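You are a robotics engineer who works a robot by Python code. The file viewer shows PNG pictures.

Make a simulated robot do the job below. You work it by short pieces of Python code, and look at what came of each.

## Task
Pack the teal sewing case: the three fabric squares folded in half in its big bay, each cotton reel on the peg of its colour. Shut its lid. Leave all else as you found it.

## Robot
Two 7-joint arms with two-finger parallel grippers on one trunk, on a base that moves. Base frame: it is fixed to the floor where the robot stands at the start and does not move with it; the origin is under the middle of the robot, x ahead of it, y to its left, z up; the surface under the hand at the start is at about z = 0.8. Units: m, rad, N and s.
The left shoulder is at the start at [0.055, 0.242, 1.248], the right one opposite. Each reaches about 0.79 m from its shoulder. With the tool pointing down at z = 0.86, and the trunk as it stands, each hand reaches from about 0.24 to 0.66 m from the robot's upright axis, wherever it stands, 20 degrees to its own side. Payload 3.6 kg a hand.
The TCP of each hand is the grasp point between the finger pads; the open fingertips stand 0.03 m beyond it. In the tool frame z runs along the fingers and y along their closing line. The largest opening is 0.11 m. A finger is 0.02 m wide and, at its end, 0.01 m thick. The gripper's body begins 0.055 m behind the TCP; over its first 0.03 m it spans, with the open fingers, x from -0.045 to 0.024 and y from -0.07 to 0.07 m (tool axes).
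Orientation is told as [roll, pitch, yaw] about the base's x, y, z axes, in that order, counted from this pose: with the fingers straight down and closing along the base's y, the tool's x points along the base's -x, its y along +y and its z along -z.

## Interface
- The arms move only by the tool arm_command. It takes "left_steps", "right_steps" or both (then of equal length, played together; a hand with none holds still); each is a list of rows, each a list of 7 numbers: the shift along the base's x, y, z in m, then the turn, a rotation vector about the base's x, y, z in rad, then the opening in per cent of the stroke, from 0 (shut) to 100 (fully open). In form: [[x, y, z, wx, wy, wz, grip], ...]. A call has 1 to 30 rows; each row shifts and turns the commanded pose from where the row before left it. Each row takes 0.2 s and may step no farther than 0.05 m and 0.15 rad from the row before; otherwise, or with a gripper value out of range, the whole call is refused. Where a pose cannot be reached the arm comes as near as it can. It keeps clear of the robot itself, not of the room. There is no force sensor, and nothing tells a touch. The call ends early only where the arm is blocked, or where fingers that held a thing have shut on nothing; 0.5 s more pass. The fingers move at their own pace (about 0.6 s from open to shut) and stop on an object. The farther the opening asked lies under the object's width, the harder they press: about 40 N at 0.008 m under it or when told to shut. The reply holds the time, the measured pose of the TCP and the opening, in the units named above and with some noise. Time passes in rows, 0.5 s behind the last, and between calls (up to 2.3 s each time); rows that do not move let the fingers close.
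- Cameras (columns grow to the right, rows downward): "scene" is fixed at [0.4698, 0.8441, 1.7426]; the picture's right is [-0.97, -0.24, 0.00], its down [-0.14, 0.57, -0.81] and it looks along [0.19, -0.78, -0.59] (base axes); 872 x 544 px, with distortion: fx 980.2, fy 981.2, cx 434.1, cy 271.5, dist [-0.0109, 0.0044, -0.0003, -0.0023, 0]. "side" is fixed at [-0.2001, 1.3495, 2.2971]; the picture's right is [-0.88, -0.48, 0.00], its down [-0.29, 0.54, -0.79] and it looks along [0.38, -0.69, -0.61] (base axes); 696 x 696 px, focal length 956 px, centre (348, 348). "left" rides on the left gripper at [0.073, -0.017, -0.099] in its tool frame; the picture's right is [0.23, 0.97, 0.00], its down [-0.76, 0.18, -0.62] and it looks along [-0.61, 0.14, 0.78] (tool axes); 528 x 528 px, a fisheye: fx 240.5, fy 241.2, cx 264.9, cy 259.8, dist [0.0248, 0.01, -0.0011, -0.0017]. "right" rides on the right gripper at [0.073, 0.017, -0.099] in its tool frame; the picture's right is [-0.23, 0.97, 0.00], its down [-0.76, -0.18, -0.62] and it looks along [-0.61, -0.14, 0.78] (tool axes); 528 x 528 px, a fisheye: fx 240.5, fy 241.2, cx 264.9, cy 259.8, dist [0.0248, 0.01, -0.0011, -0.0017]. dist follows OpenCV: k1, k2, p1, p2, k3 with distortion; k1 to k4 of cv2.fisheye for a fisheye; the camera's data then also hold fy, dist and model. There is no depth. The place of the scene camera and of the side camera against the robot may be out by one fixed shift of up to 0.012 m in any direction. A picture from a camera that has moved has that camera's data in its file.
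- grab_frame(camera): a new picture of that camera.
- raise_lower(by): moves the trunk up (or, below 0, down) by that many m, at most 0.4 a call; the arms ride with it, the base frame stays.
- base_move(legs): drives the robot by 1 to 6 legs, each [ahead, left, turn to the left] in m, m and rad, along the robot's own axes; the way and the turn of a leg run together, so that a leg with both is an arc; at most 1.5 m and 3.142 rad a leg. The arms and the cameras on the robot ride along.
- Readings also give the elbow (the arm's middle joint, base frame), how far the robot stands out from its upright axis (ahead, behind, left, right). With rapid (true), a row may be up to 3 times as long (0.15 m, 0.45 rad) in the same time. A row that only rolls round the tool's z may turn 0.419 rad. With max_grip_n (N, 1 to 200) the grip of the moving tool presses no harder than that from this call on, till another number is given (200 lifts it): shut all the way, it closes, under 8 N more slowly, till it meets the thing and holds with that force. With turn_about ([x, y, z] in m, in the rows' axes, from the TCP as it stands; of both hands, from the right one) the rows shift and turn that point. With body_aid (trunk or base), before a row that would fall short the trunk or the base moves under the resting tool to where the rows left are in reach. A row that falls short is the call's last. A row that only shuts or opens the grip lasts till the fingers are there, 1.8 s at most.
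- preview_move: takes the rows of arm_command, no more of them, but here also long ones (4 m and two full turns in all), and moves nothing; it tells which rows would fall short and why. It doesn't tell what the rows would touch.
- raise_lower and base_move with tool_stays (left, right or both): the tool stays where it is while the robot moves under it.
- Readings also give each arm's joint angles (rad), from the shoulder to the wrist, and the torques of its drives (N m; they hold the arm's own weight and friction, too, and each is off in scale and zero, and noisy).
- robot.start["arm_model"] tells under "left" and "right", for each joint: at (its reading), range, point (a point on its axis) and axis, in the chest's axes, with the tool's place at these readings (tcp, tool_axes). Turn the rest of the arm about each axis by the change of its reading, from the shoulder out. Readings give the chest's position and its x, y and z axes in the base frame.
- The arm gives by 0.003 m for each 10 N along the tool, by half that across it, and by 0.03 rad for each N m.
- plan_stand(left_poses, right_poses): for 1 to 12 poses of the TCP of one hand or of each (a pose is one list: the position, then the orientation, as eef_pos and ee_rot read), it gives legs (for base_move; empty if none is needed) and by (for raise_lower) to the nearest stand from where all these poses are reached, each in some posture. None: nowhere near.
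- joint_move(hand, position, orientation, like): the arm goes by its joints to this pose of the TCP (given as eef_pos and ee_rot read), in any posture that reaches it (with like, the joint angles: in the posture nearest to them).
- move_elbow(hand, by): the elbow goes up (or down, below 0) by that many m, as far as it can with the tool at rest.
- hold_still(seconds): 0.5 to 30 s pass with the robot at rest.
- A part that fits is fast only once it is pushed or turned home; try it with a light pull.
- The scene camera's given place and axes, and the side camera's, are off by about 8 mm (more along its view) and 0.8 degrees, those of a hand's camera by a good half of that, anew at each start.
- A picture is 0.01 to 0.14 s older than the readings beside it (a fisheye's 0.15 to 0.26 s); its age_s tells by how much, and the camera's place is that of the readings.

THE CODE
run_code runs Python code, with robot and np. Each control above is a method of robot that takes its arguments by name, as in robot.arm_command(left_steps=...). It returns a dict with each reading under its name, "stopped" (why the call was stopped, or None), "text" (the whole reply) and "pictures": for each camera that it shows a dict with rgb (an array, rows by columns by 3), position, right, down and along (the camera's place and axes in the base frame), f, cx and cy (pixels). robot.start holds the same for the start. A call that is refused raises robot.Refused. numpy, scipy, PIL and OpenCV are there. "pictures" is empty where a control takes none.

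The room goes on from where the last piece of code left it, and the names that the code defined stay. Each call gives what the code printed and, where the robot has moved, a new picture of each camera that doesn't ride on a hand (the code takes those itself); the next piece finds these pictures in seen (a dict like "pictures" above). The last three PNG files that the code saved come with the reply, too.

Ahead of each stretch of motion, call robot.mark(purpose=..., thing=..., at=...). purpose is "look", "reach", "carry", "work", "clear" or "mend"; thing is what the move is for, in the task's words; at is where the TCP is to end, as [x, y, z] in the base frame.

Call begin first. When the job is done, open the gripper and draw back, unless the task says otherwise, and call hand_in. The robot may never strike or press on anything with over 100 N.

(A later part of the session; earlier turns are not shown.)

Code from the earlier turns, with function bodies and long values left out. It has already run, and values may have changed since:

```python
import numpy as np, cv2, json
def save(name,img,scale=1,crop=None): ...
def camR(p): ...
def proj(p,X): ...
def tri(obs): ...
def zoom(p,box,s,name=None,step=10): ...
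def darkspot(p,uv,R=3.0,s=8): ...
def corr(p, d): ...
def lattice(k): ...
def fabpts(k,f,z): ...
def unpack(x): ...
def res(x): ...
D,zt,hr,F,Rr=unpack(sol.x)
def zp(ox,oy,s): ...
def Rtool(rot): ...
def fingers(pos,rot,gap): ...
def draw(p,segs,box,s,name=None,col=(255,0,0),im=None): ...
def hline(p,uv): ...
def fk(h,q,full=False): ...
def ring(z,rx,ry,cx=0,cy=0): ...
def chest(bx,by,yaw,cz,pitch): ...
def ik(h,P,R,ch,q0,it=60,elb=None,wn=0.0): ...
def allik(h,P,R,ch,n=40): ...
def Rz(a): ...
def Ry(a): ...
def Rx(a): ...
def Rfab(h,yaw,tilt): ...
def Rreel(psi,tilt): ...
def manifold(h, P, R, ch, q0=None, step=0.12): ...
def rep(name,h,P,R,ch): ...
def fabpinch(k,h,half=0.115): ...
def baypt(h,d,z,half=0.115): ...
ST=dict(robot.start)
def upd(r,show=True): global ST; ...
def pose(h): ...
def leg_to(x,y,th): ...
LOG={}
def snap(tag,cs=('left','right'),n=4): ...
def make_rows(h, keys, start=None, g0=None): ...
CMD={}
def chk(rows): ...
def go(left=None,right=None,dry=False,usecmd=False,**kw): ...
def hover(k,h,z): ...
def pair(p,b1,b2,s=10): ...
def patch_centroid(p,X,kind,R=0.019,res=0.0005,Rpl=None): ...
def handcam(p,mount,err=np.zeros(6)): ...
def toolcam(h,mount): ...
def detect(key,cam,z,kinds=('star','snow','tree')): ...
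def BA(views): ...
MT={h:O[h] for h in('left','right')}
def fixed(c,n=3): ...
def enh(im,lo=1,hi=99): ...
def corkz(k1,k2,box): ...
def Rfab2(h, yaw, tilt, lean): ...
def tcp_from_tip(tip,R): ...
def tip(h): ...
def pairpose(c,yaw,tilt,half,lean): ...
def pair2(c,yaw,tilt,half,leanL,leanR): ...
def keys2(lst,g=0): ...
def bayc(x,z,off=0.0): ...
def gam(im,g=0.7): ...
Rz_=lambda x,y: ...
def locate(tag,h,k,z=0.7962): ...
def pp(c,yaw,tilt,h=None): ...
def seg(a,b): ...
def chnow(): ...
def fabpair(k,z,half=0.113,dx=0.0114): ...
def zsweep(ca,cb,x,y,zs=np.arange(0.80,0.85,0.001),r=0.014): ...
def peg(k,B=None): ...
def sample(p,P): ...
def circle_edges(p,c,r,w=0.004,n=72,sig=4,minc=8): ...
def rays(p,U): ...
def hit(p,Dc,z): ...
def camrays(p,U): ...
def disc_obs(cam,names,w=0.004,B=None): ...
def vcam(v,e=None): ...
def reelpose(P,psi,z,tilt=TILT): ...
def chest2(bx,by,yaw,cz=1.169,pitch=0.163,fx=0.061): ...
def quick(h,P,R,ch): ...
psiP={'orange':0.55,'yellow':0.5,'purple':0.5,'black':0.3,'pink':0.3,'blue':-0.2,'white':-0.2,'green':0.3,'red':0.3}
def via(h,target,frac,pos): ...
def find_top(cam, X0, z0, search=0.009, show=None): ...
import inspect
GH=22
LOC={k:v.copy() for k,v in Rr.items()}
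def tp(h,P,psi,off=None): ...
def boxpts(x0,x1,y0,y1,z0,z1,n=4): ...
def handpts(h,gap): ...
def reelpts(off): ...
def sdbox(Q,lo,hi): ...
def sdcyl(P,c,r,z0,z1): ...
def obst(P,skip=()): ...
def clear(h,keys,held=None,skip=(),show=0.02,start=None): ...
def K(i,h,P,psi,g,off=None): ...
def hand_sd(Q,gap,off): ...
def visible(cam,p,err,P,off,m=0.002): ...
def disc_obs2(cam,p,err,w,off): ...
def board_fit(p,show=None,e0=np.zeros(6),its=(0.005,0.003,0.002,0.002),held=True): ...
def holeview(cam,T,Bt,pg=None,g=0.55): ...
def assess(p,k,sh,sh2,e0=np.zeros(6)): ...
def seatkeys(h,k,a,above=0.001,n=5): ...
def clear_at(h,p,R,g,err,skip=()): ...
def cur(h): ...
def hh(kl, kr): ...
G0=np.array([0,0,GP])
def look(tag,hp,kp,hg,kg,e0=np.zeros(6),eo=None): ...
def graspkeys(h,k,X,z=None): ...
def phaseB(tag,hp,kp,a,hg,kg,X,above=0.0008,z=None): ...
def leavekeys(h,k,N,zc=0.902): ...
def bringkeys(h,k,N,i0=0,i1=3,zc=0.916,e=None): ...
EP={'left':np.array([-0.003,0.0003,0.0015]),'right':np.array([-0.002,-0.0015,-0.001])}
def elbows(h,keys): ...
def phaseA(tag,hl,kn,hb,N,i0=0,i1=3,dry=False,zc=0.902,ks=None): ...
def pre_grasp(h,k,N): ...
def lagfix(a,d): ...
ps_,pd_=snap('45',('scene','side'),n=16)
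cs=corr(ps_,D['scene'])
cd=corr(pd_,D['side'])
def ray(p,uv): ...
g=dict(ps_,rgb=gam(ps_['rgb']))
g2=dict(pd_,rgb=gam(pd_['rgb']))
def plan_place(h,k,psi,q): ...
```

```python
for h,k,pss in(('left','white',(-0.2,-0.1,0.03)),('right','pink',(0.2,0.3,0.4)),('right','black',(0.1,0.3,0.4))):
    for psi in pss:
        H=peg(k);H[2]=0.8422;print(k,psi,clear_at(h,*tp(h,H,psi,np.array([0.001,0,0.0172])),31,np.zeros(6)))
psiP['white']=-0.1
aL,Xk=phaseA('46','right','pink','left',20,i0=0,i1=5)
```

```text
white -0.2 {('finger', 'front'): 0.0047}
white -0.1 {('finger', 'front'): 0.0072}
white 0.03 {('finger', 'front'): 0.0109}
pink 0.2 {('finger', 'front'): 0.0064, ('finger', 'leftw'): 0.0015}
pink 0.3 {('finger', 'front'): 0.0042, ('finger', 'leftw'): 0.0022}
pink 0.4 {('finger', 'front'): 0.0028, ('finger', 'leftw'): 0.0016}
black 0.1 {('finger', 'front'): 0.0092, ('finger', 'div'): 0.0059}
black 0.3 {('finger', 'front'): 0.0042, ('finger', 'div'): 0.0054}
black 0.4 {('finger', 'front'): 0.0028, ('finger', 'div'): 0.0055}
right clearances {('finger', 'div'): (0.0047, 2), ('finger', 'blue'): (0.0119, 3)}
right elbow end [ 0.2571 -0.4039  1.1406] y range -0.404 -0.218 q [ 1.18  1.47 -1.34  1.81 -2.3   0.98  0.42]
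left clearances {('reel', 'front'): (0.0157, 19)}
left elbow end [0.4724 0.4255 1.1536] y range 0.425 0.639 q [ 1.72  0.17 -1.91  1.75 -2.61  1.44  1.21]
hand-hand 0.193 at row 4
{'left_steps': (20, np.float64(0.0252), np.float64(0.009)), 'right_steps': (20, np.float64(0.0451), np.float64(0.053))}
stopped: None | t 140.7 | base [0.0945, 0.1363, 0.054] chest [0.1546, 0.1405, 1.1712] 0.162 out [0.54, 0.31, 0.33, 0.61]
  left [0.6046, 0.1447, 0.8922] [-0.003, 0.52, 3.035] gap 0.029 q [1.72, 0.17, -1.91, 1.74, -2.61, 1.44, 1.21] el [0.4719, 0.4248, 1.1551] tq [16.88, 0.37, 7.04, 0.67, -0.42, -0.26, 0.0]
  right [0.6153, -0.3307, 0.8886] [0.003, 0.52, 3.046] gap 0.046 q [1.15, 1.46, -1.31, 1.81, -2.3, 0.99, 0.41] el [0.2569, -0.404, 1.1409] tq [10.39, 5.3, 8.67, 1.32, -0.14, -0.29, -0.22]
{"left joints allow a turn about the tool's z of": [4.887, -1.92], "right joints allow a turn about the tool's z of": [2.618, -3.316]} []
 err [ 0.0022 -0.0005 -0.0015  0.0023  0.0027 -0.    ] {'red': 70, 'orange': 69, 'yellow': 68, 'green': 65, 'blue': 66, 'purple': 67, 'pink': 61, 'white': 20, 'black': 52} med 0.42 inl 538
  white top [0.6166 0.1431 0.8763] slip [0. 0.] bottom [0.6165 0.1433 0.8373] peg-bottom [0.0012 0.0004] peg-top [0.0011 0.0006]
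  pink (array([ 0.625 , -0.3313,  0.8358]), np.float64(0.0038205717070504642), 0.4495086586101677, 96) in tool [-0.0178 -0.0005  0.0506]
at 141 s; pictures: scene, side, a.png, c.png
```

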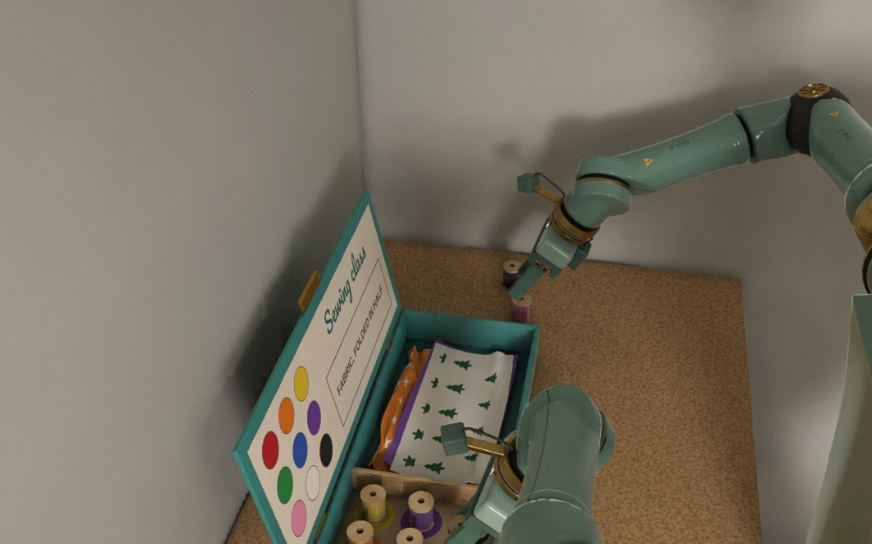

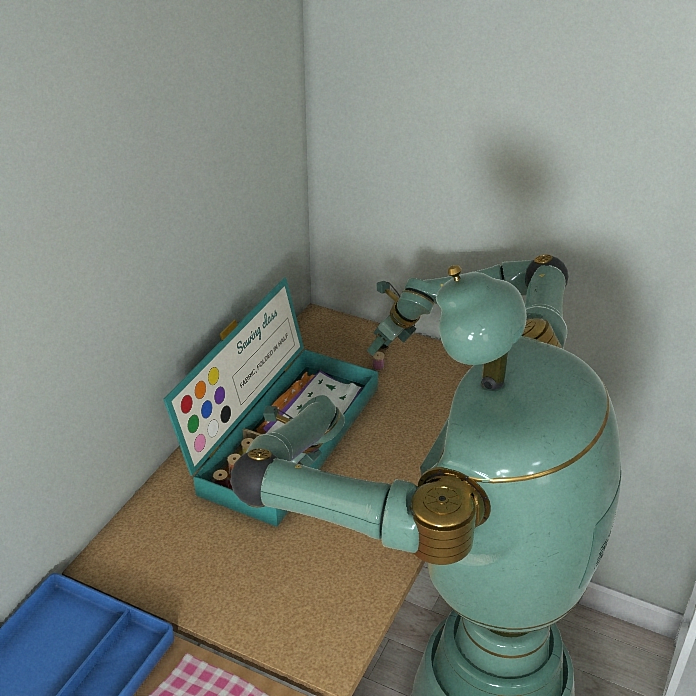

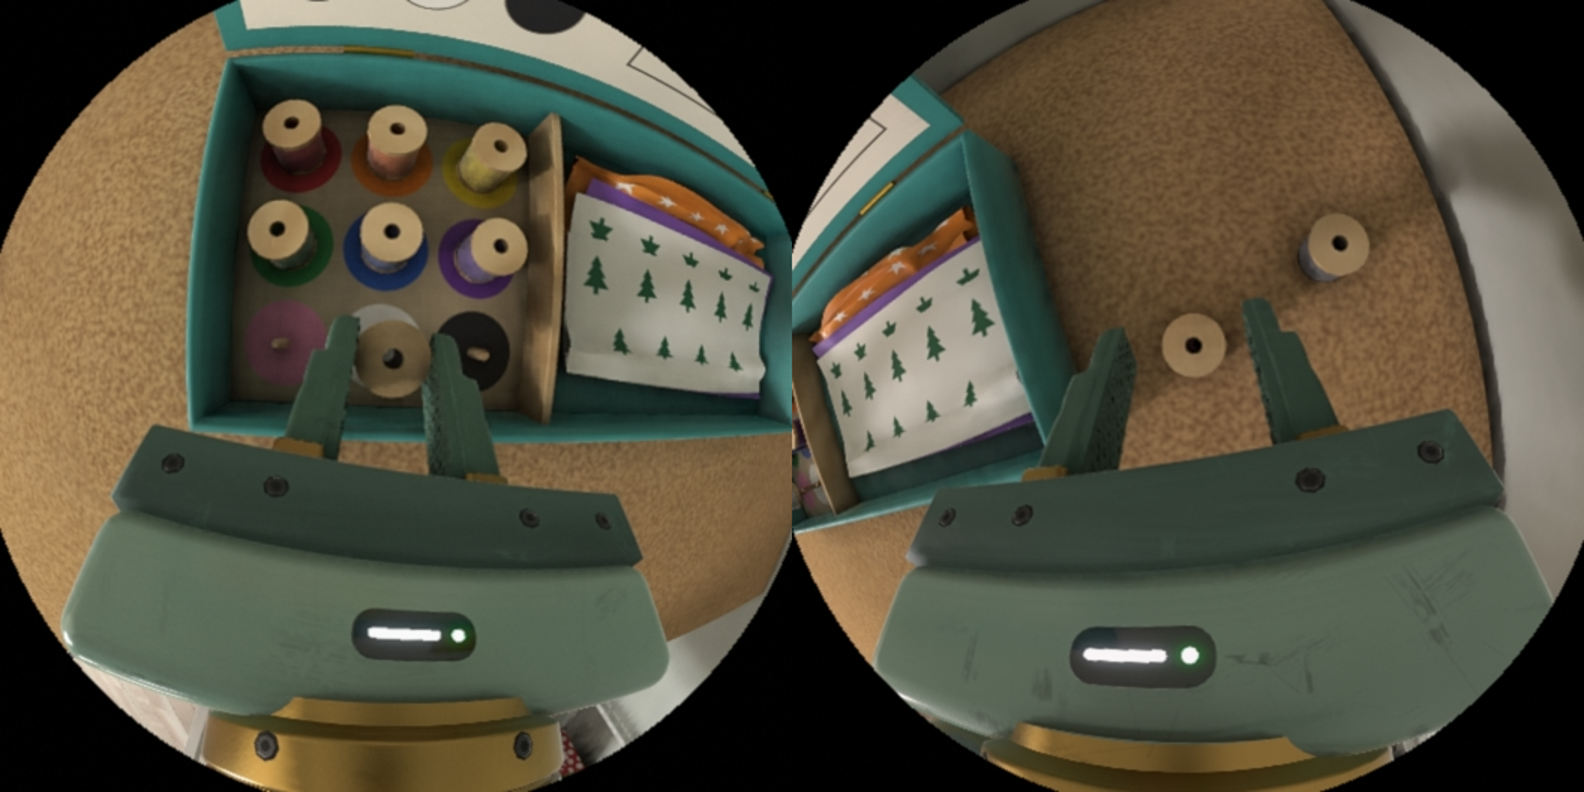

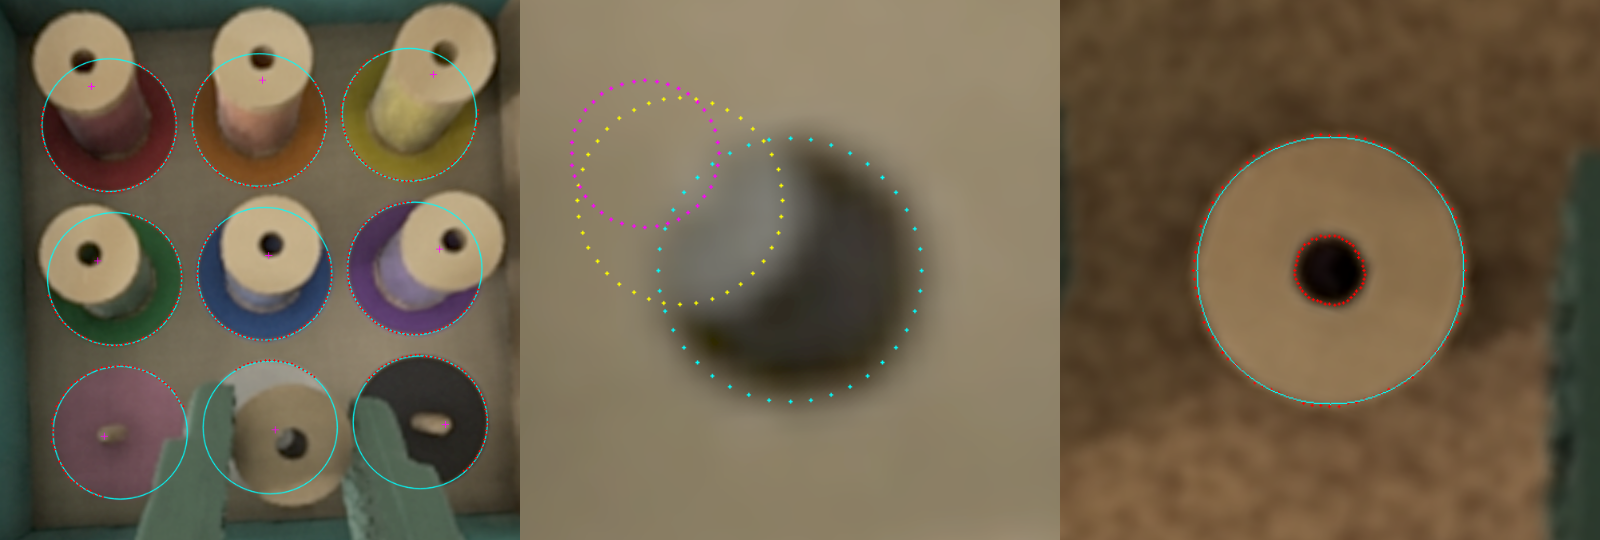

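```python
bL=phaseB('47','left','white',aL,'right','pink',Xk,above=0.001,z=0.8345)
```

```text
{('finger', 'front'): 0.0072}
right clearances {}
{'left_steps': (7, np.float64(0.009), np.float64(0.0)), 'right_steps': (7, np.float64(0.0124), np.float64(0.0))}
stopped: None | t 142.5 | base [0.0945, 0.1363, 0.054] chest [0.1544, 0.1407, 1.1712] 0.162 out [0.54, 0.31, 0.33, 0.61]
  left [0.6052, 0.1456, 0.8581] [-0.003, 0.52, 3.035] gap 0.029 q [1.65, 0.16, -1.94, 1.69, -2.67, 1.4, 1.24] el [0.4701, 0.4211, 1.1308] tq [16.16, -0.18, 6.71, 0.6, -0.46, -0.22, 0.01]
  right [0.6159, -0.3304, 0.8517] [0.004, 0.517, 3.046] gap 0.029 q [1.09, 1.42, -1.33, 1.75, -2.34, 0.89, 0.48] el [0.2659, -0.4, 1.1281] tq [10.35, 5.83, 8.07, 1.54, -0.17, -0.25, -0.18]
{"left joints allow a turn about the tool's z of": [4.887, -1.92], "right joints allow a turn about the tool's z of": [2.618, -3.491]} []
 err [ 0.0029 -0.0004 -0.0015  0.0051  0.002   0.0001] {'red': 63, 'orange': 60, 'yellow': 69, 'green': 65, 'blue': 64, 'purple': 67, 'pink': 68, 'white': 36, 'black': 60} med 0.34 inl 552
  white top [0.6178 0.1441 0.8421] slip [-0.     -0.0001] bottom [0.6178 0.1444 0.8031] peg-bottom [-0.0001 -0.0007] peg-top [-0.0002 -0.0004]
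  pink (array([ 0.6237, -0.3313,  0.8357]), np.float64(0.003868514396923818), 0.38819143266497347, 95) in tool [-0.001   0.0001  0.0178]
at 143 s; pictures: scene, side, a.png, c.png
```

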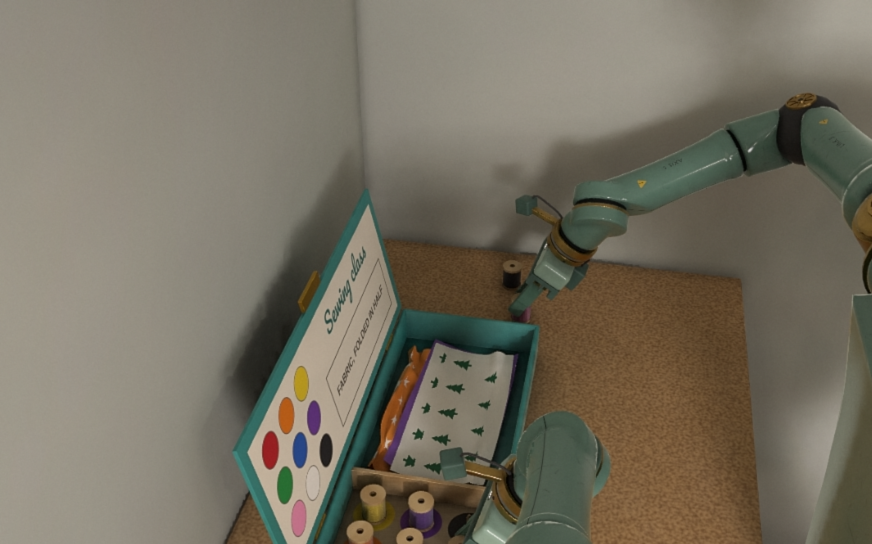

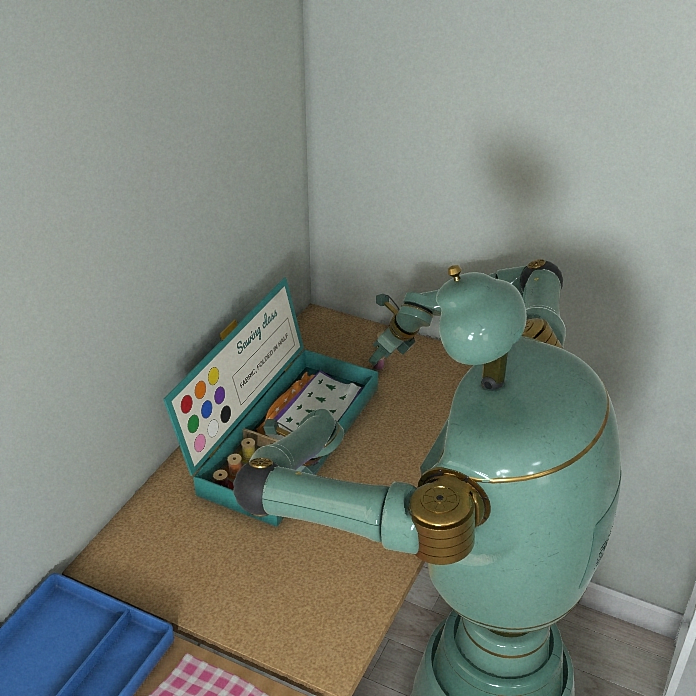

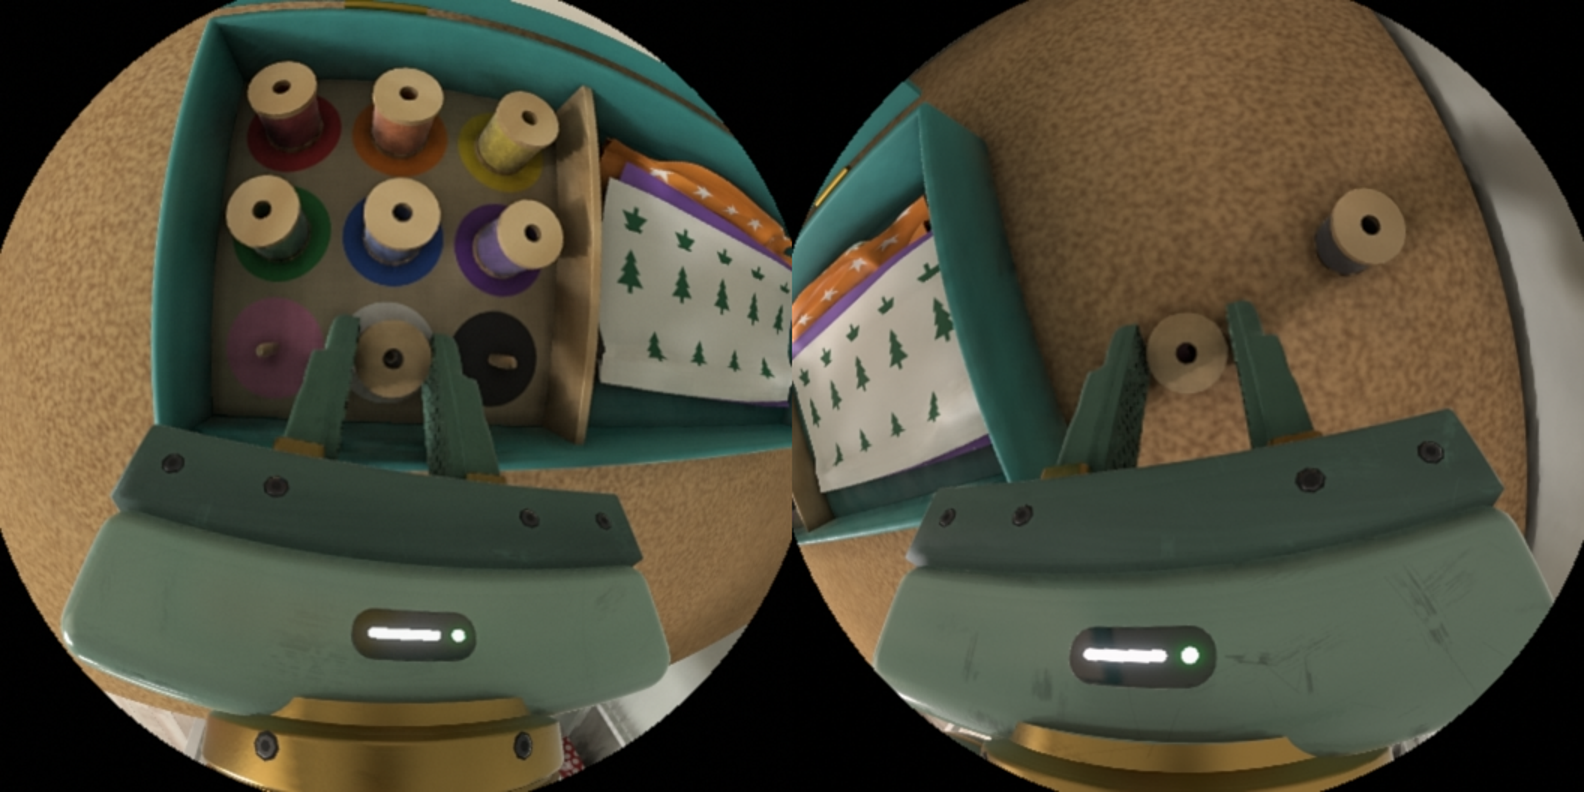

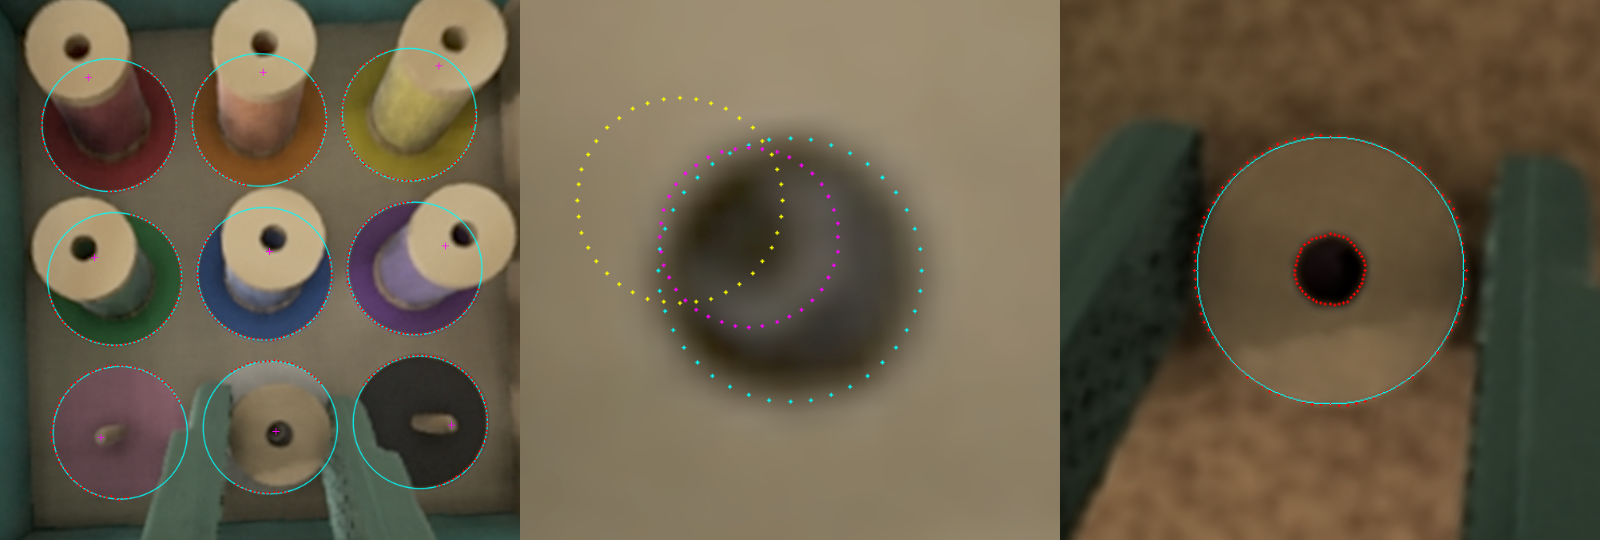

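```python
LOC['white']=peg('white')+[0,0,0.039]
psiP['pink']=0.27;N=21
P,ps=cur('left')
kl=[(2,*CMD['left'],31),K(4,'left',P+[0,0,0.032],ps,31),K(6,'left',P+[-0.005,0.022,0.06],ps-0.03,35),K(15,'left',[0.565,0.43,0.935],-0.4,42),K(N,'left',[0.565,0.43,0.935],-0.4,42)]
kr=bringkeys('right','pink',N,0,3)
# come down the last bit straight and slow, so the camera sees the hand settled
H=peg('pink')+EP['right'];H[2]=0.876
kr=kr[:-2]+[K(N-4,'right',H+[0,-0.012,0.033],0.26,GH),K(N-1,'right',H+[0,0,0.003],0.27,GH),K(N,'right',H,0.27,GH)]
phaseA('48','left',None,'right',N,dry=True,ks={'left':kl,'right':kr})
```

```text
left clearances {('finger', 'front'): (0.0064, 2)}
left elbow end [0.2761 0.674  1.1871] y range 0.421 0.674 q [ 1.98  1.22 -2.05  2.2  -2.25  1.04  0.39]
right clearances {('finger', 'leftw'): (0.0112, 21), ('reel', 'front'): (0.0173, 19), ('reel', 'leftw'): (0.0193, 20)}
right elbow end [ 0.4881 -0.116   1.0871] y range -0.405 -0.116 q [ 1.48  0.19 -1.64  1.7  -2.84  1.64  0.89]
hand-hand 0.126 at row 19
{'left_steps': (21, np.float64(0.0412), np.float64(0.041)), 'right_steps': (21, np.float64(0.0489), np.float64(0.03))}
PREVIEW: every row is in reach
at 143 s; pictures: scene, side
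```

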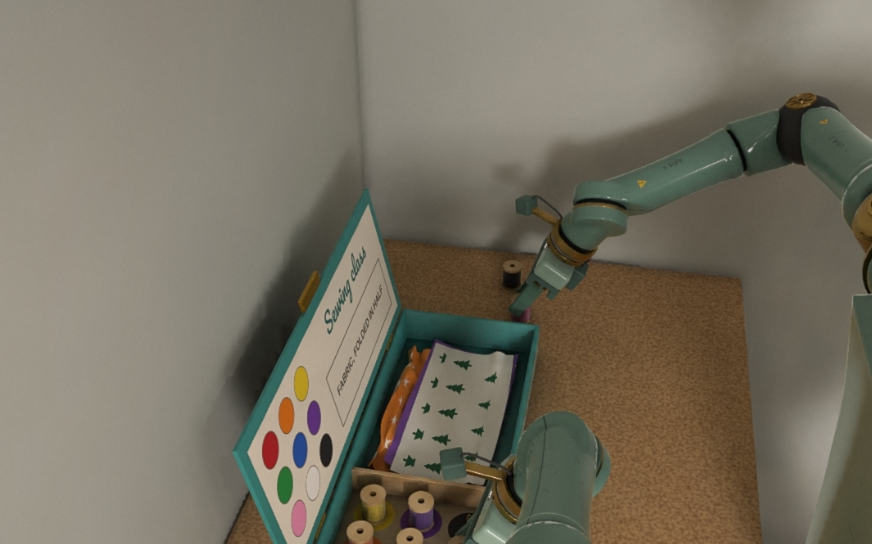

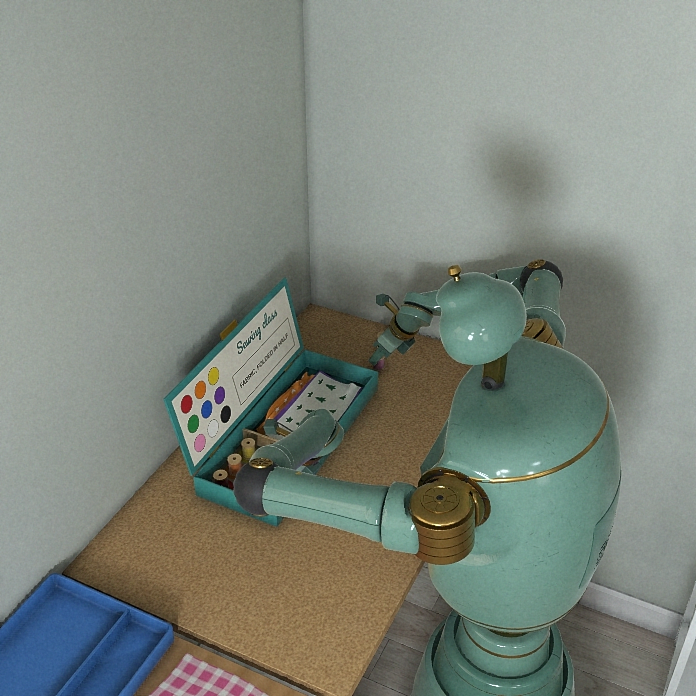

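```python
S=H.copy();S[2]=0.841
t=robot.preview_move(right_steps=make_rows('right',kr+[K(N+5,'right',S,0.27,GH)],start=CMD['right']))['text'];print(t)
if t=='every row is in reach':
    aR,_=phaseA('48','left',None,'right',N,ks={'left':kl,'right':kr})
```

```text
right hand would fall short: row 13, 14, 15, 16, 17, 18, 19, 20 (row 13: the arm would meet the other arm; short by 0.009 m and 0.0 rad; the last pose is in reach with the trunk moved by -0.15 m; with body_aid the robot looks for a place from which the rows are in reach)
at 143 s; pictures: scene, side
```

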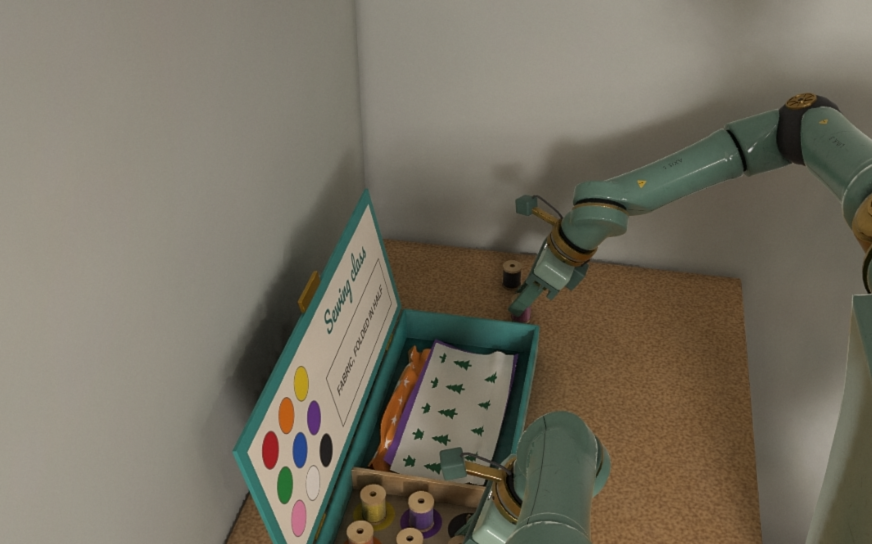

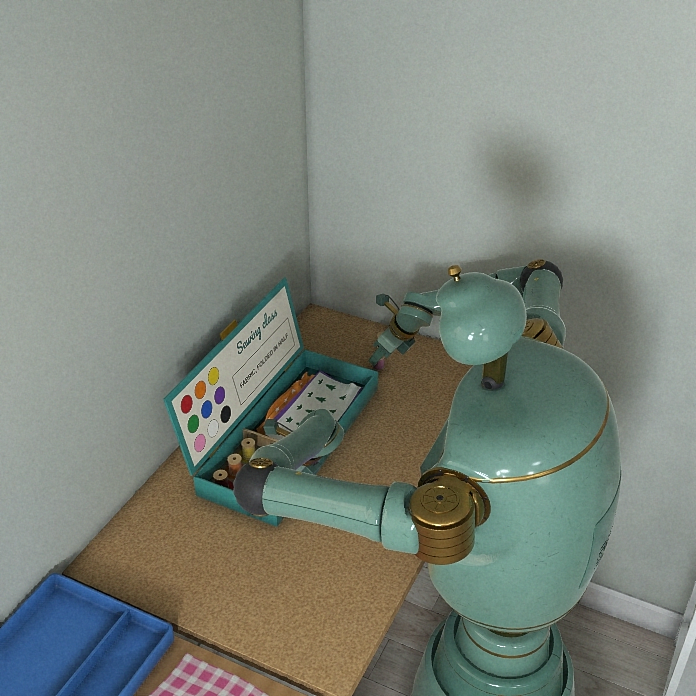

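```python
t=robot.preview_move(left_steps=make_rows('left',kl+[(N+5,*kl[-1][1:])],start=CMD['left']),right_steps=make_rows('right',kr+[K(N+5,'right',S,0.27,GH)],start=CMD['right']))['text'];print(t)
if t=='every row is in reach':
    aR,_=phaseA('48','left',None,'right',N,ks={'left':kl,'right':kr})
```

```text
every row is in reach
left clearances {('finger', 'front'): (0.0064, 2)}
left elbow end [0.2761 0.674  1.1871] y range 0.421 0.674 q [ 1.98  1.22 -2.05  2.2  -2.25  1.04  0.39]
right clearances {('finger', 'leftw'): (0.0112, 21), ('reel', 'front'): (0.0173, 19), ('reel', 'leftw'): (0.0193, 20)}
right elbow end [ 0.4881 -0.116   1.0871] y range -0.405 -0.116 q [ 1.48  0.19 -1.64  1.7  -2.84  1.64  0.89]
hand-hand 0.126 at row 19
{'left_steps': (21, np.float64(0.0412), np.float64(0.041)), 'right_steps': (21, np.float64(0.0489), np.float64(0.03))}
stopped: None | t 147.2 | base [0.0945, 0.1363, 0.054] chest [0.1549, 0.141, 1.1692] 0.164 out [0.54, 0.31, 0.6, 0.32]
  left [0.5554, 0.4337, 0.9488] [0.002, 0.52, 2.742] gap 0.046 q [2.0, 1.23, -2.06, 2.21, -2.24, 1.04, 0.39] el [0.2759, 0.675, 1.1859] tq [10.56, -2.58, 6.44, 0.51, -0.26, -0.46, 0.07]
  right [0.6072, 0.1962, 0.8929] [0.002, 0.515, -2.875] gap 0.029 q [1.65, 0.17, -1.82, 1.7, -2.65, 1.48, 1.07] el [0.4981, -0.1082, 1.1321] tq [18.13, 0.66, 8.25, 1.45, -0.61, -0.17, -0.12]
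{"left joints allow a turn about the tool's z of": [3.491, -2.793], "right joints allow a turn about the tool's z of": [2.094, -4.712]} []
 err [0.0007 0.0016 0.0008 0.0074 0.0015 0.0046] {'red': 69, 'orange': 68, 'yellow': 70, 'green': 66, 'blue': 66, 'purple': 69, 'pink': 11, 'white': 28, 'black': 96} med 0.36 inl 546
  pink top [0.6154 0.2    0.8777] slip [-0.      0.0001] bottom [0.6152 0.2001 0.8387] peg-bottom [ 0.0005 -0.0001] peg-top [0.0002 0.    ]
at 147 s; pictures: scene, side, a.png, c.png
```

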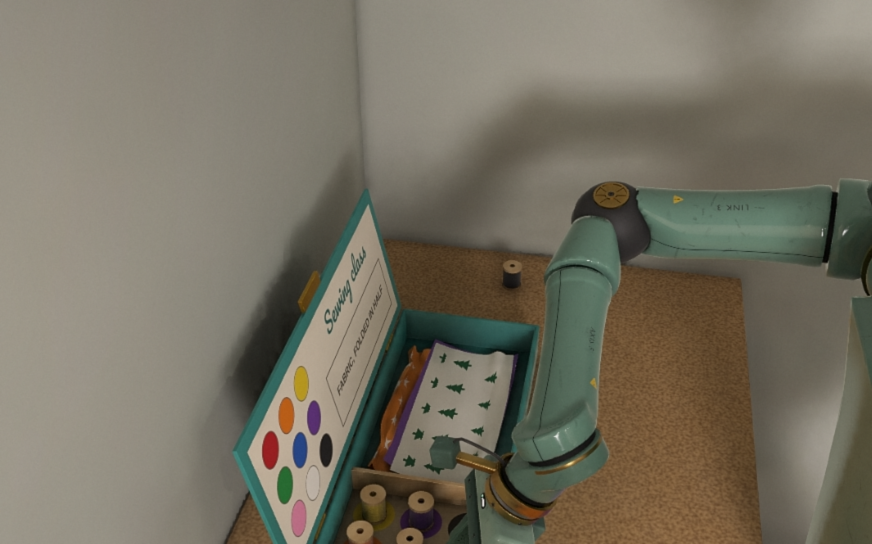

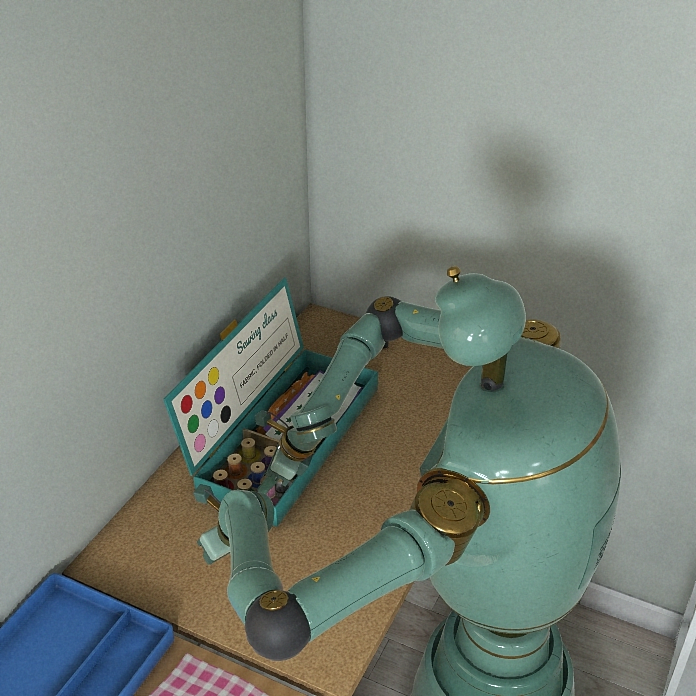

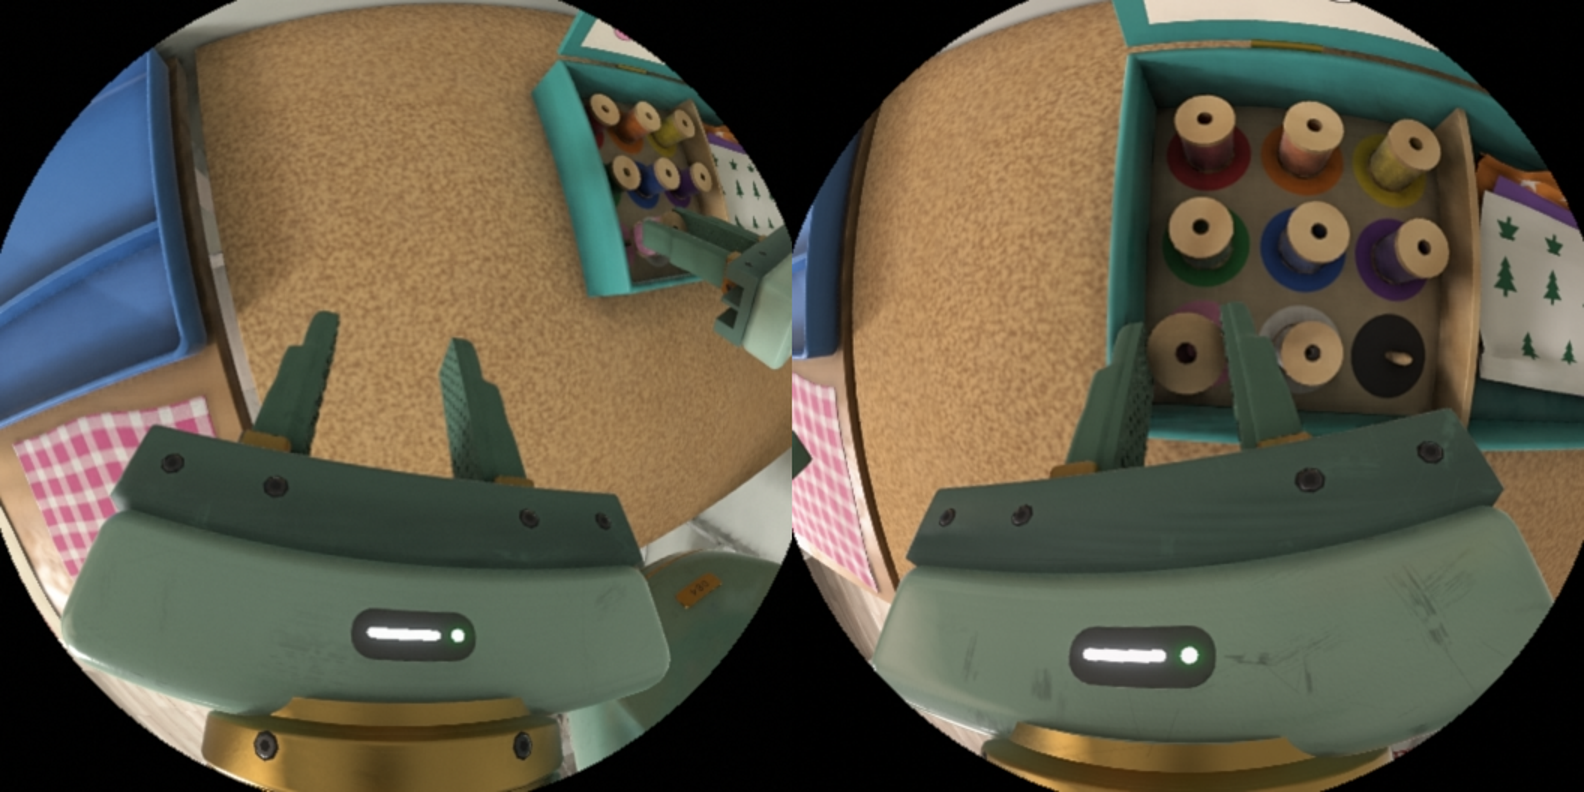

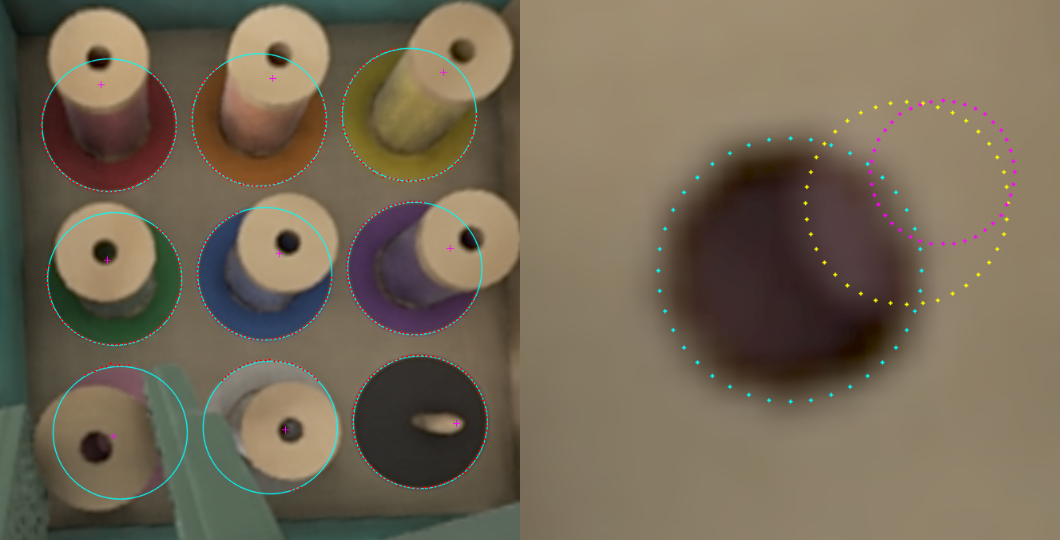

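```python
bR=phaseB('49','right','pink',aR,None,None,None,above=0.002)
```

```text
{('finger', 'front'): 0.0064, ('finger', 'leftw'): 0.0025, ('finger', 'white'): 0.012}
{'right_steps': (5, np.float64(0.0112), np.float64(0.0))}
stopped: None | t 148.6 | base [0.0944, 0.1363, 0.054] chest [0.1549, 0.141, 1.1691] 0.164 out [0.54, 0.31, 0.6, 0.32]
  left [0.5554, 0.4337, 0.9484] [0.002, 0.52, 2.742] gap 0.046 q [2.0, 1.23, -2.06, 2.21, -2.24, 1.04, 0.39] el [0.2759, 0.675, 1.1859] tq [11.49, -1.58, 7.07, 0.75, -0.18, -0.39, -0.03]
  right [0.6072, 0.1957, 0.8586] [0.002, 0.516, -2.873] gap 0.029 q [1.62, 0.14, -1.9, 1.65, -2.66, 1.39, 1.14] el [0.4971, -0.101, 1.122] tq [18.62, -0.3, 7.89, 1.68, -0.4, -0.09, -0.15]
{"right joints allow a turn about the tool's z of": [2.094, -4.887]} []
 err [ 0.0002  0.0014  0.0008  0.0066 -0.0002  0.0049] {'red': 58, 'orange': 61, 'yellow': 70, 'green': 64, 'blue': 65, 'purple': 69, 'pink': 25, 'white': 28, 'black': 68} med 0.29 inl 513
  pink top [0.6149 0.1993 0.8434] slip [-0.0001  0.0001] bottom [0.6148 0.1994 0.8044] peg-bottom [0.0009 0.0006] peg-top [0.0007 0.0007]
at 149 s; pictures: scene, side, a.png, c.png
```

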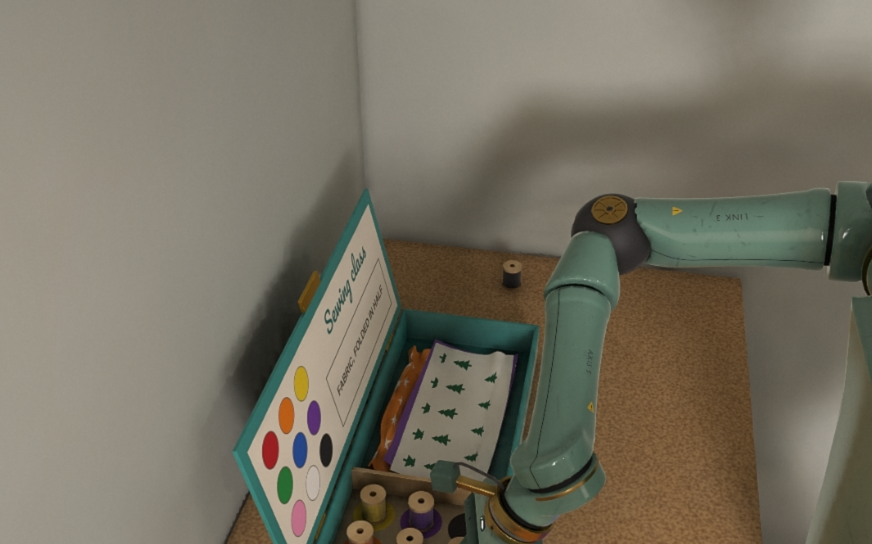

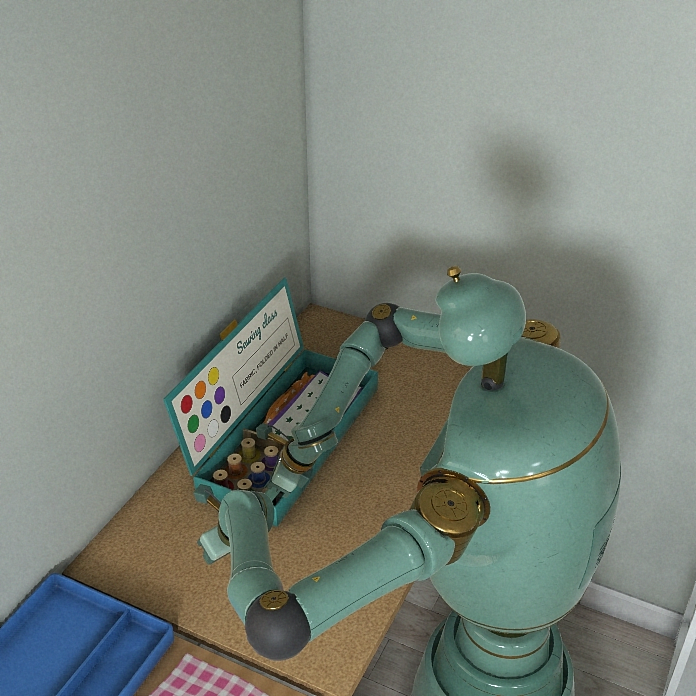

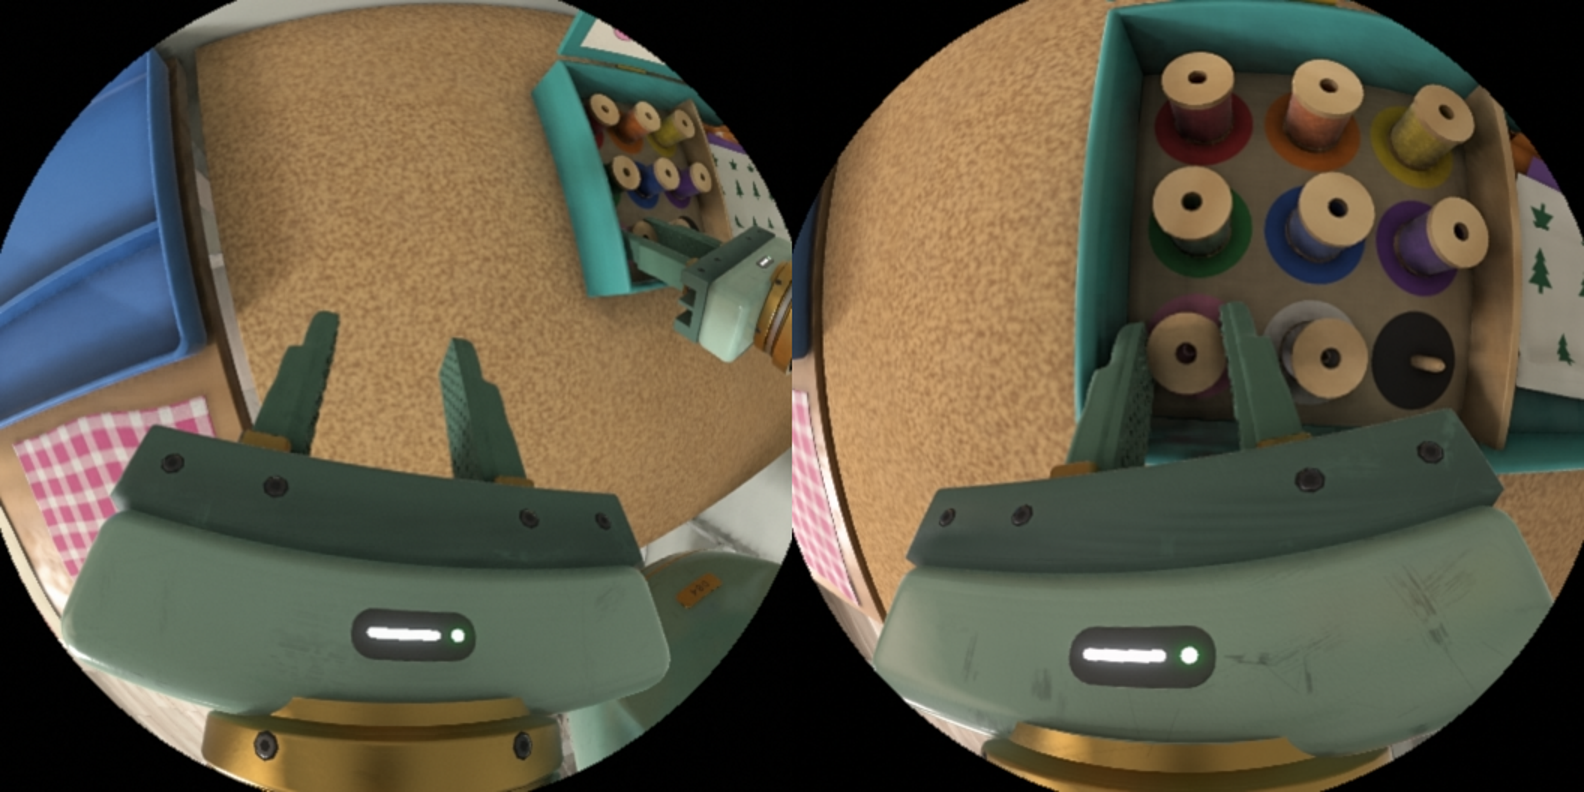

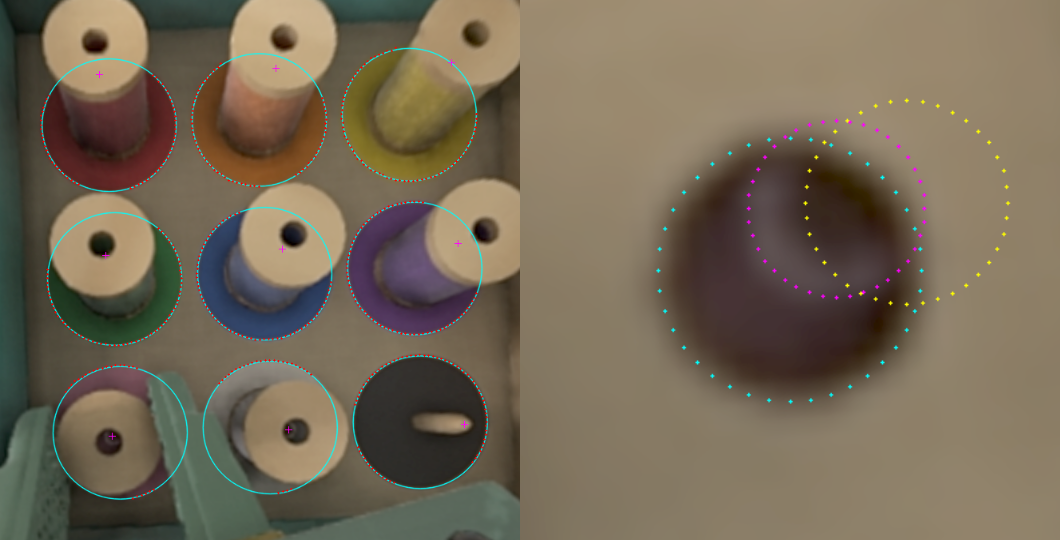

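```python
LOC['pink']=peg('pink')+[0,0,0.039]
N=25
kr=leavekeys('right','black',N)
if pre_grasp('right','black',N):
    _,Xk=phaseA('50','right','black',None,N)
```

```text
right elbow end [ 0.2963 -0.3924  1.1503] y range -0.4 -0.101 q [ 1.7   1.34 -2.03  1.46 -2.08  0.74  0.51]
every row is in reach
right clearances {('finger', 'leftw'): (0.0038, 2), ('finger', 'front'): (0.0053, 2), ('finger', 'white'): (0.0106, 2)}
right elbow end [ 0.2836 -0.3972  1.1585] y range -0.4 -0.101 q [ 1.79  1.39 -2.01  1.51 -2.1   0.87  0.43]
{'right_steps': (25, np.float64(0.047), np.float64(0.042))}
stopped: None | t 154.7 | base [0.0945, 0.1363, 0.054] chest [0.1551, 0.1407, 1.1687] 0.164 out [0.56, 0.31, 0.6, 0.62]
  left [0.5554, 0.4335, 0.9488] [0.002, 0.52, 2.742] gap 0.046 q [2.0, 1.23, -2.06, 2.21, -2.24, 1.04, 0.39] el [0.2759, 0.675, 1.1859] tq [10.53, -2.51, 6.39, 0.6, -0.26, -0.47, 0.06]
  right [0.6439, -0.4116, 0.889] [0.0, 0.515, 2.843] gap 0.046 q [1.81, 1.39, -2.02, 1.51, -2.08, 0.88, 0.41] el [0.284, -0.397, 1.1589] tq [11.44, -0.4, 8.38, 1.05, -0.27, -0.23, -0.12]
{"right joints allow a turn about the tool's z of": [2.618, -3.491]} []
  black (array([ 0.6509, -0.4122,  0.8338]), np.float64(0.0037515061694516957), 0.5583713997310674, 96) in tool [-0.0213 -0.0015  0.0514]
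at 155 s; pictures: scene, side, a.png, c.png
```

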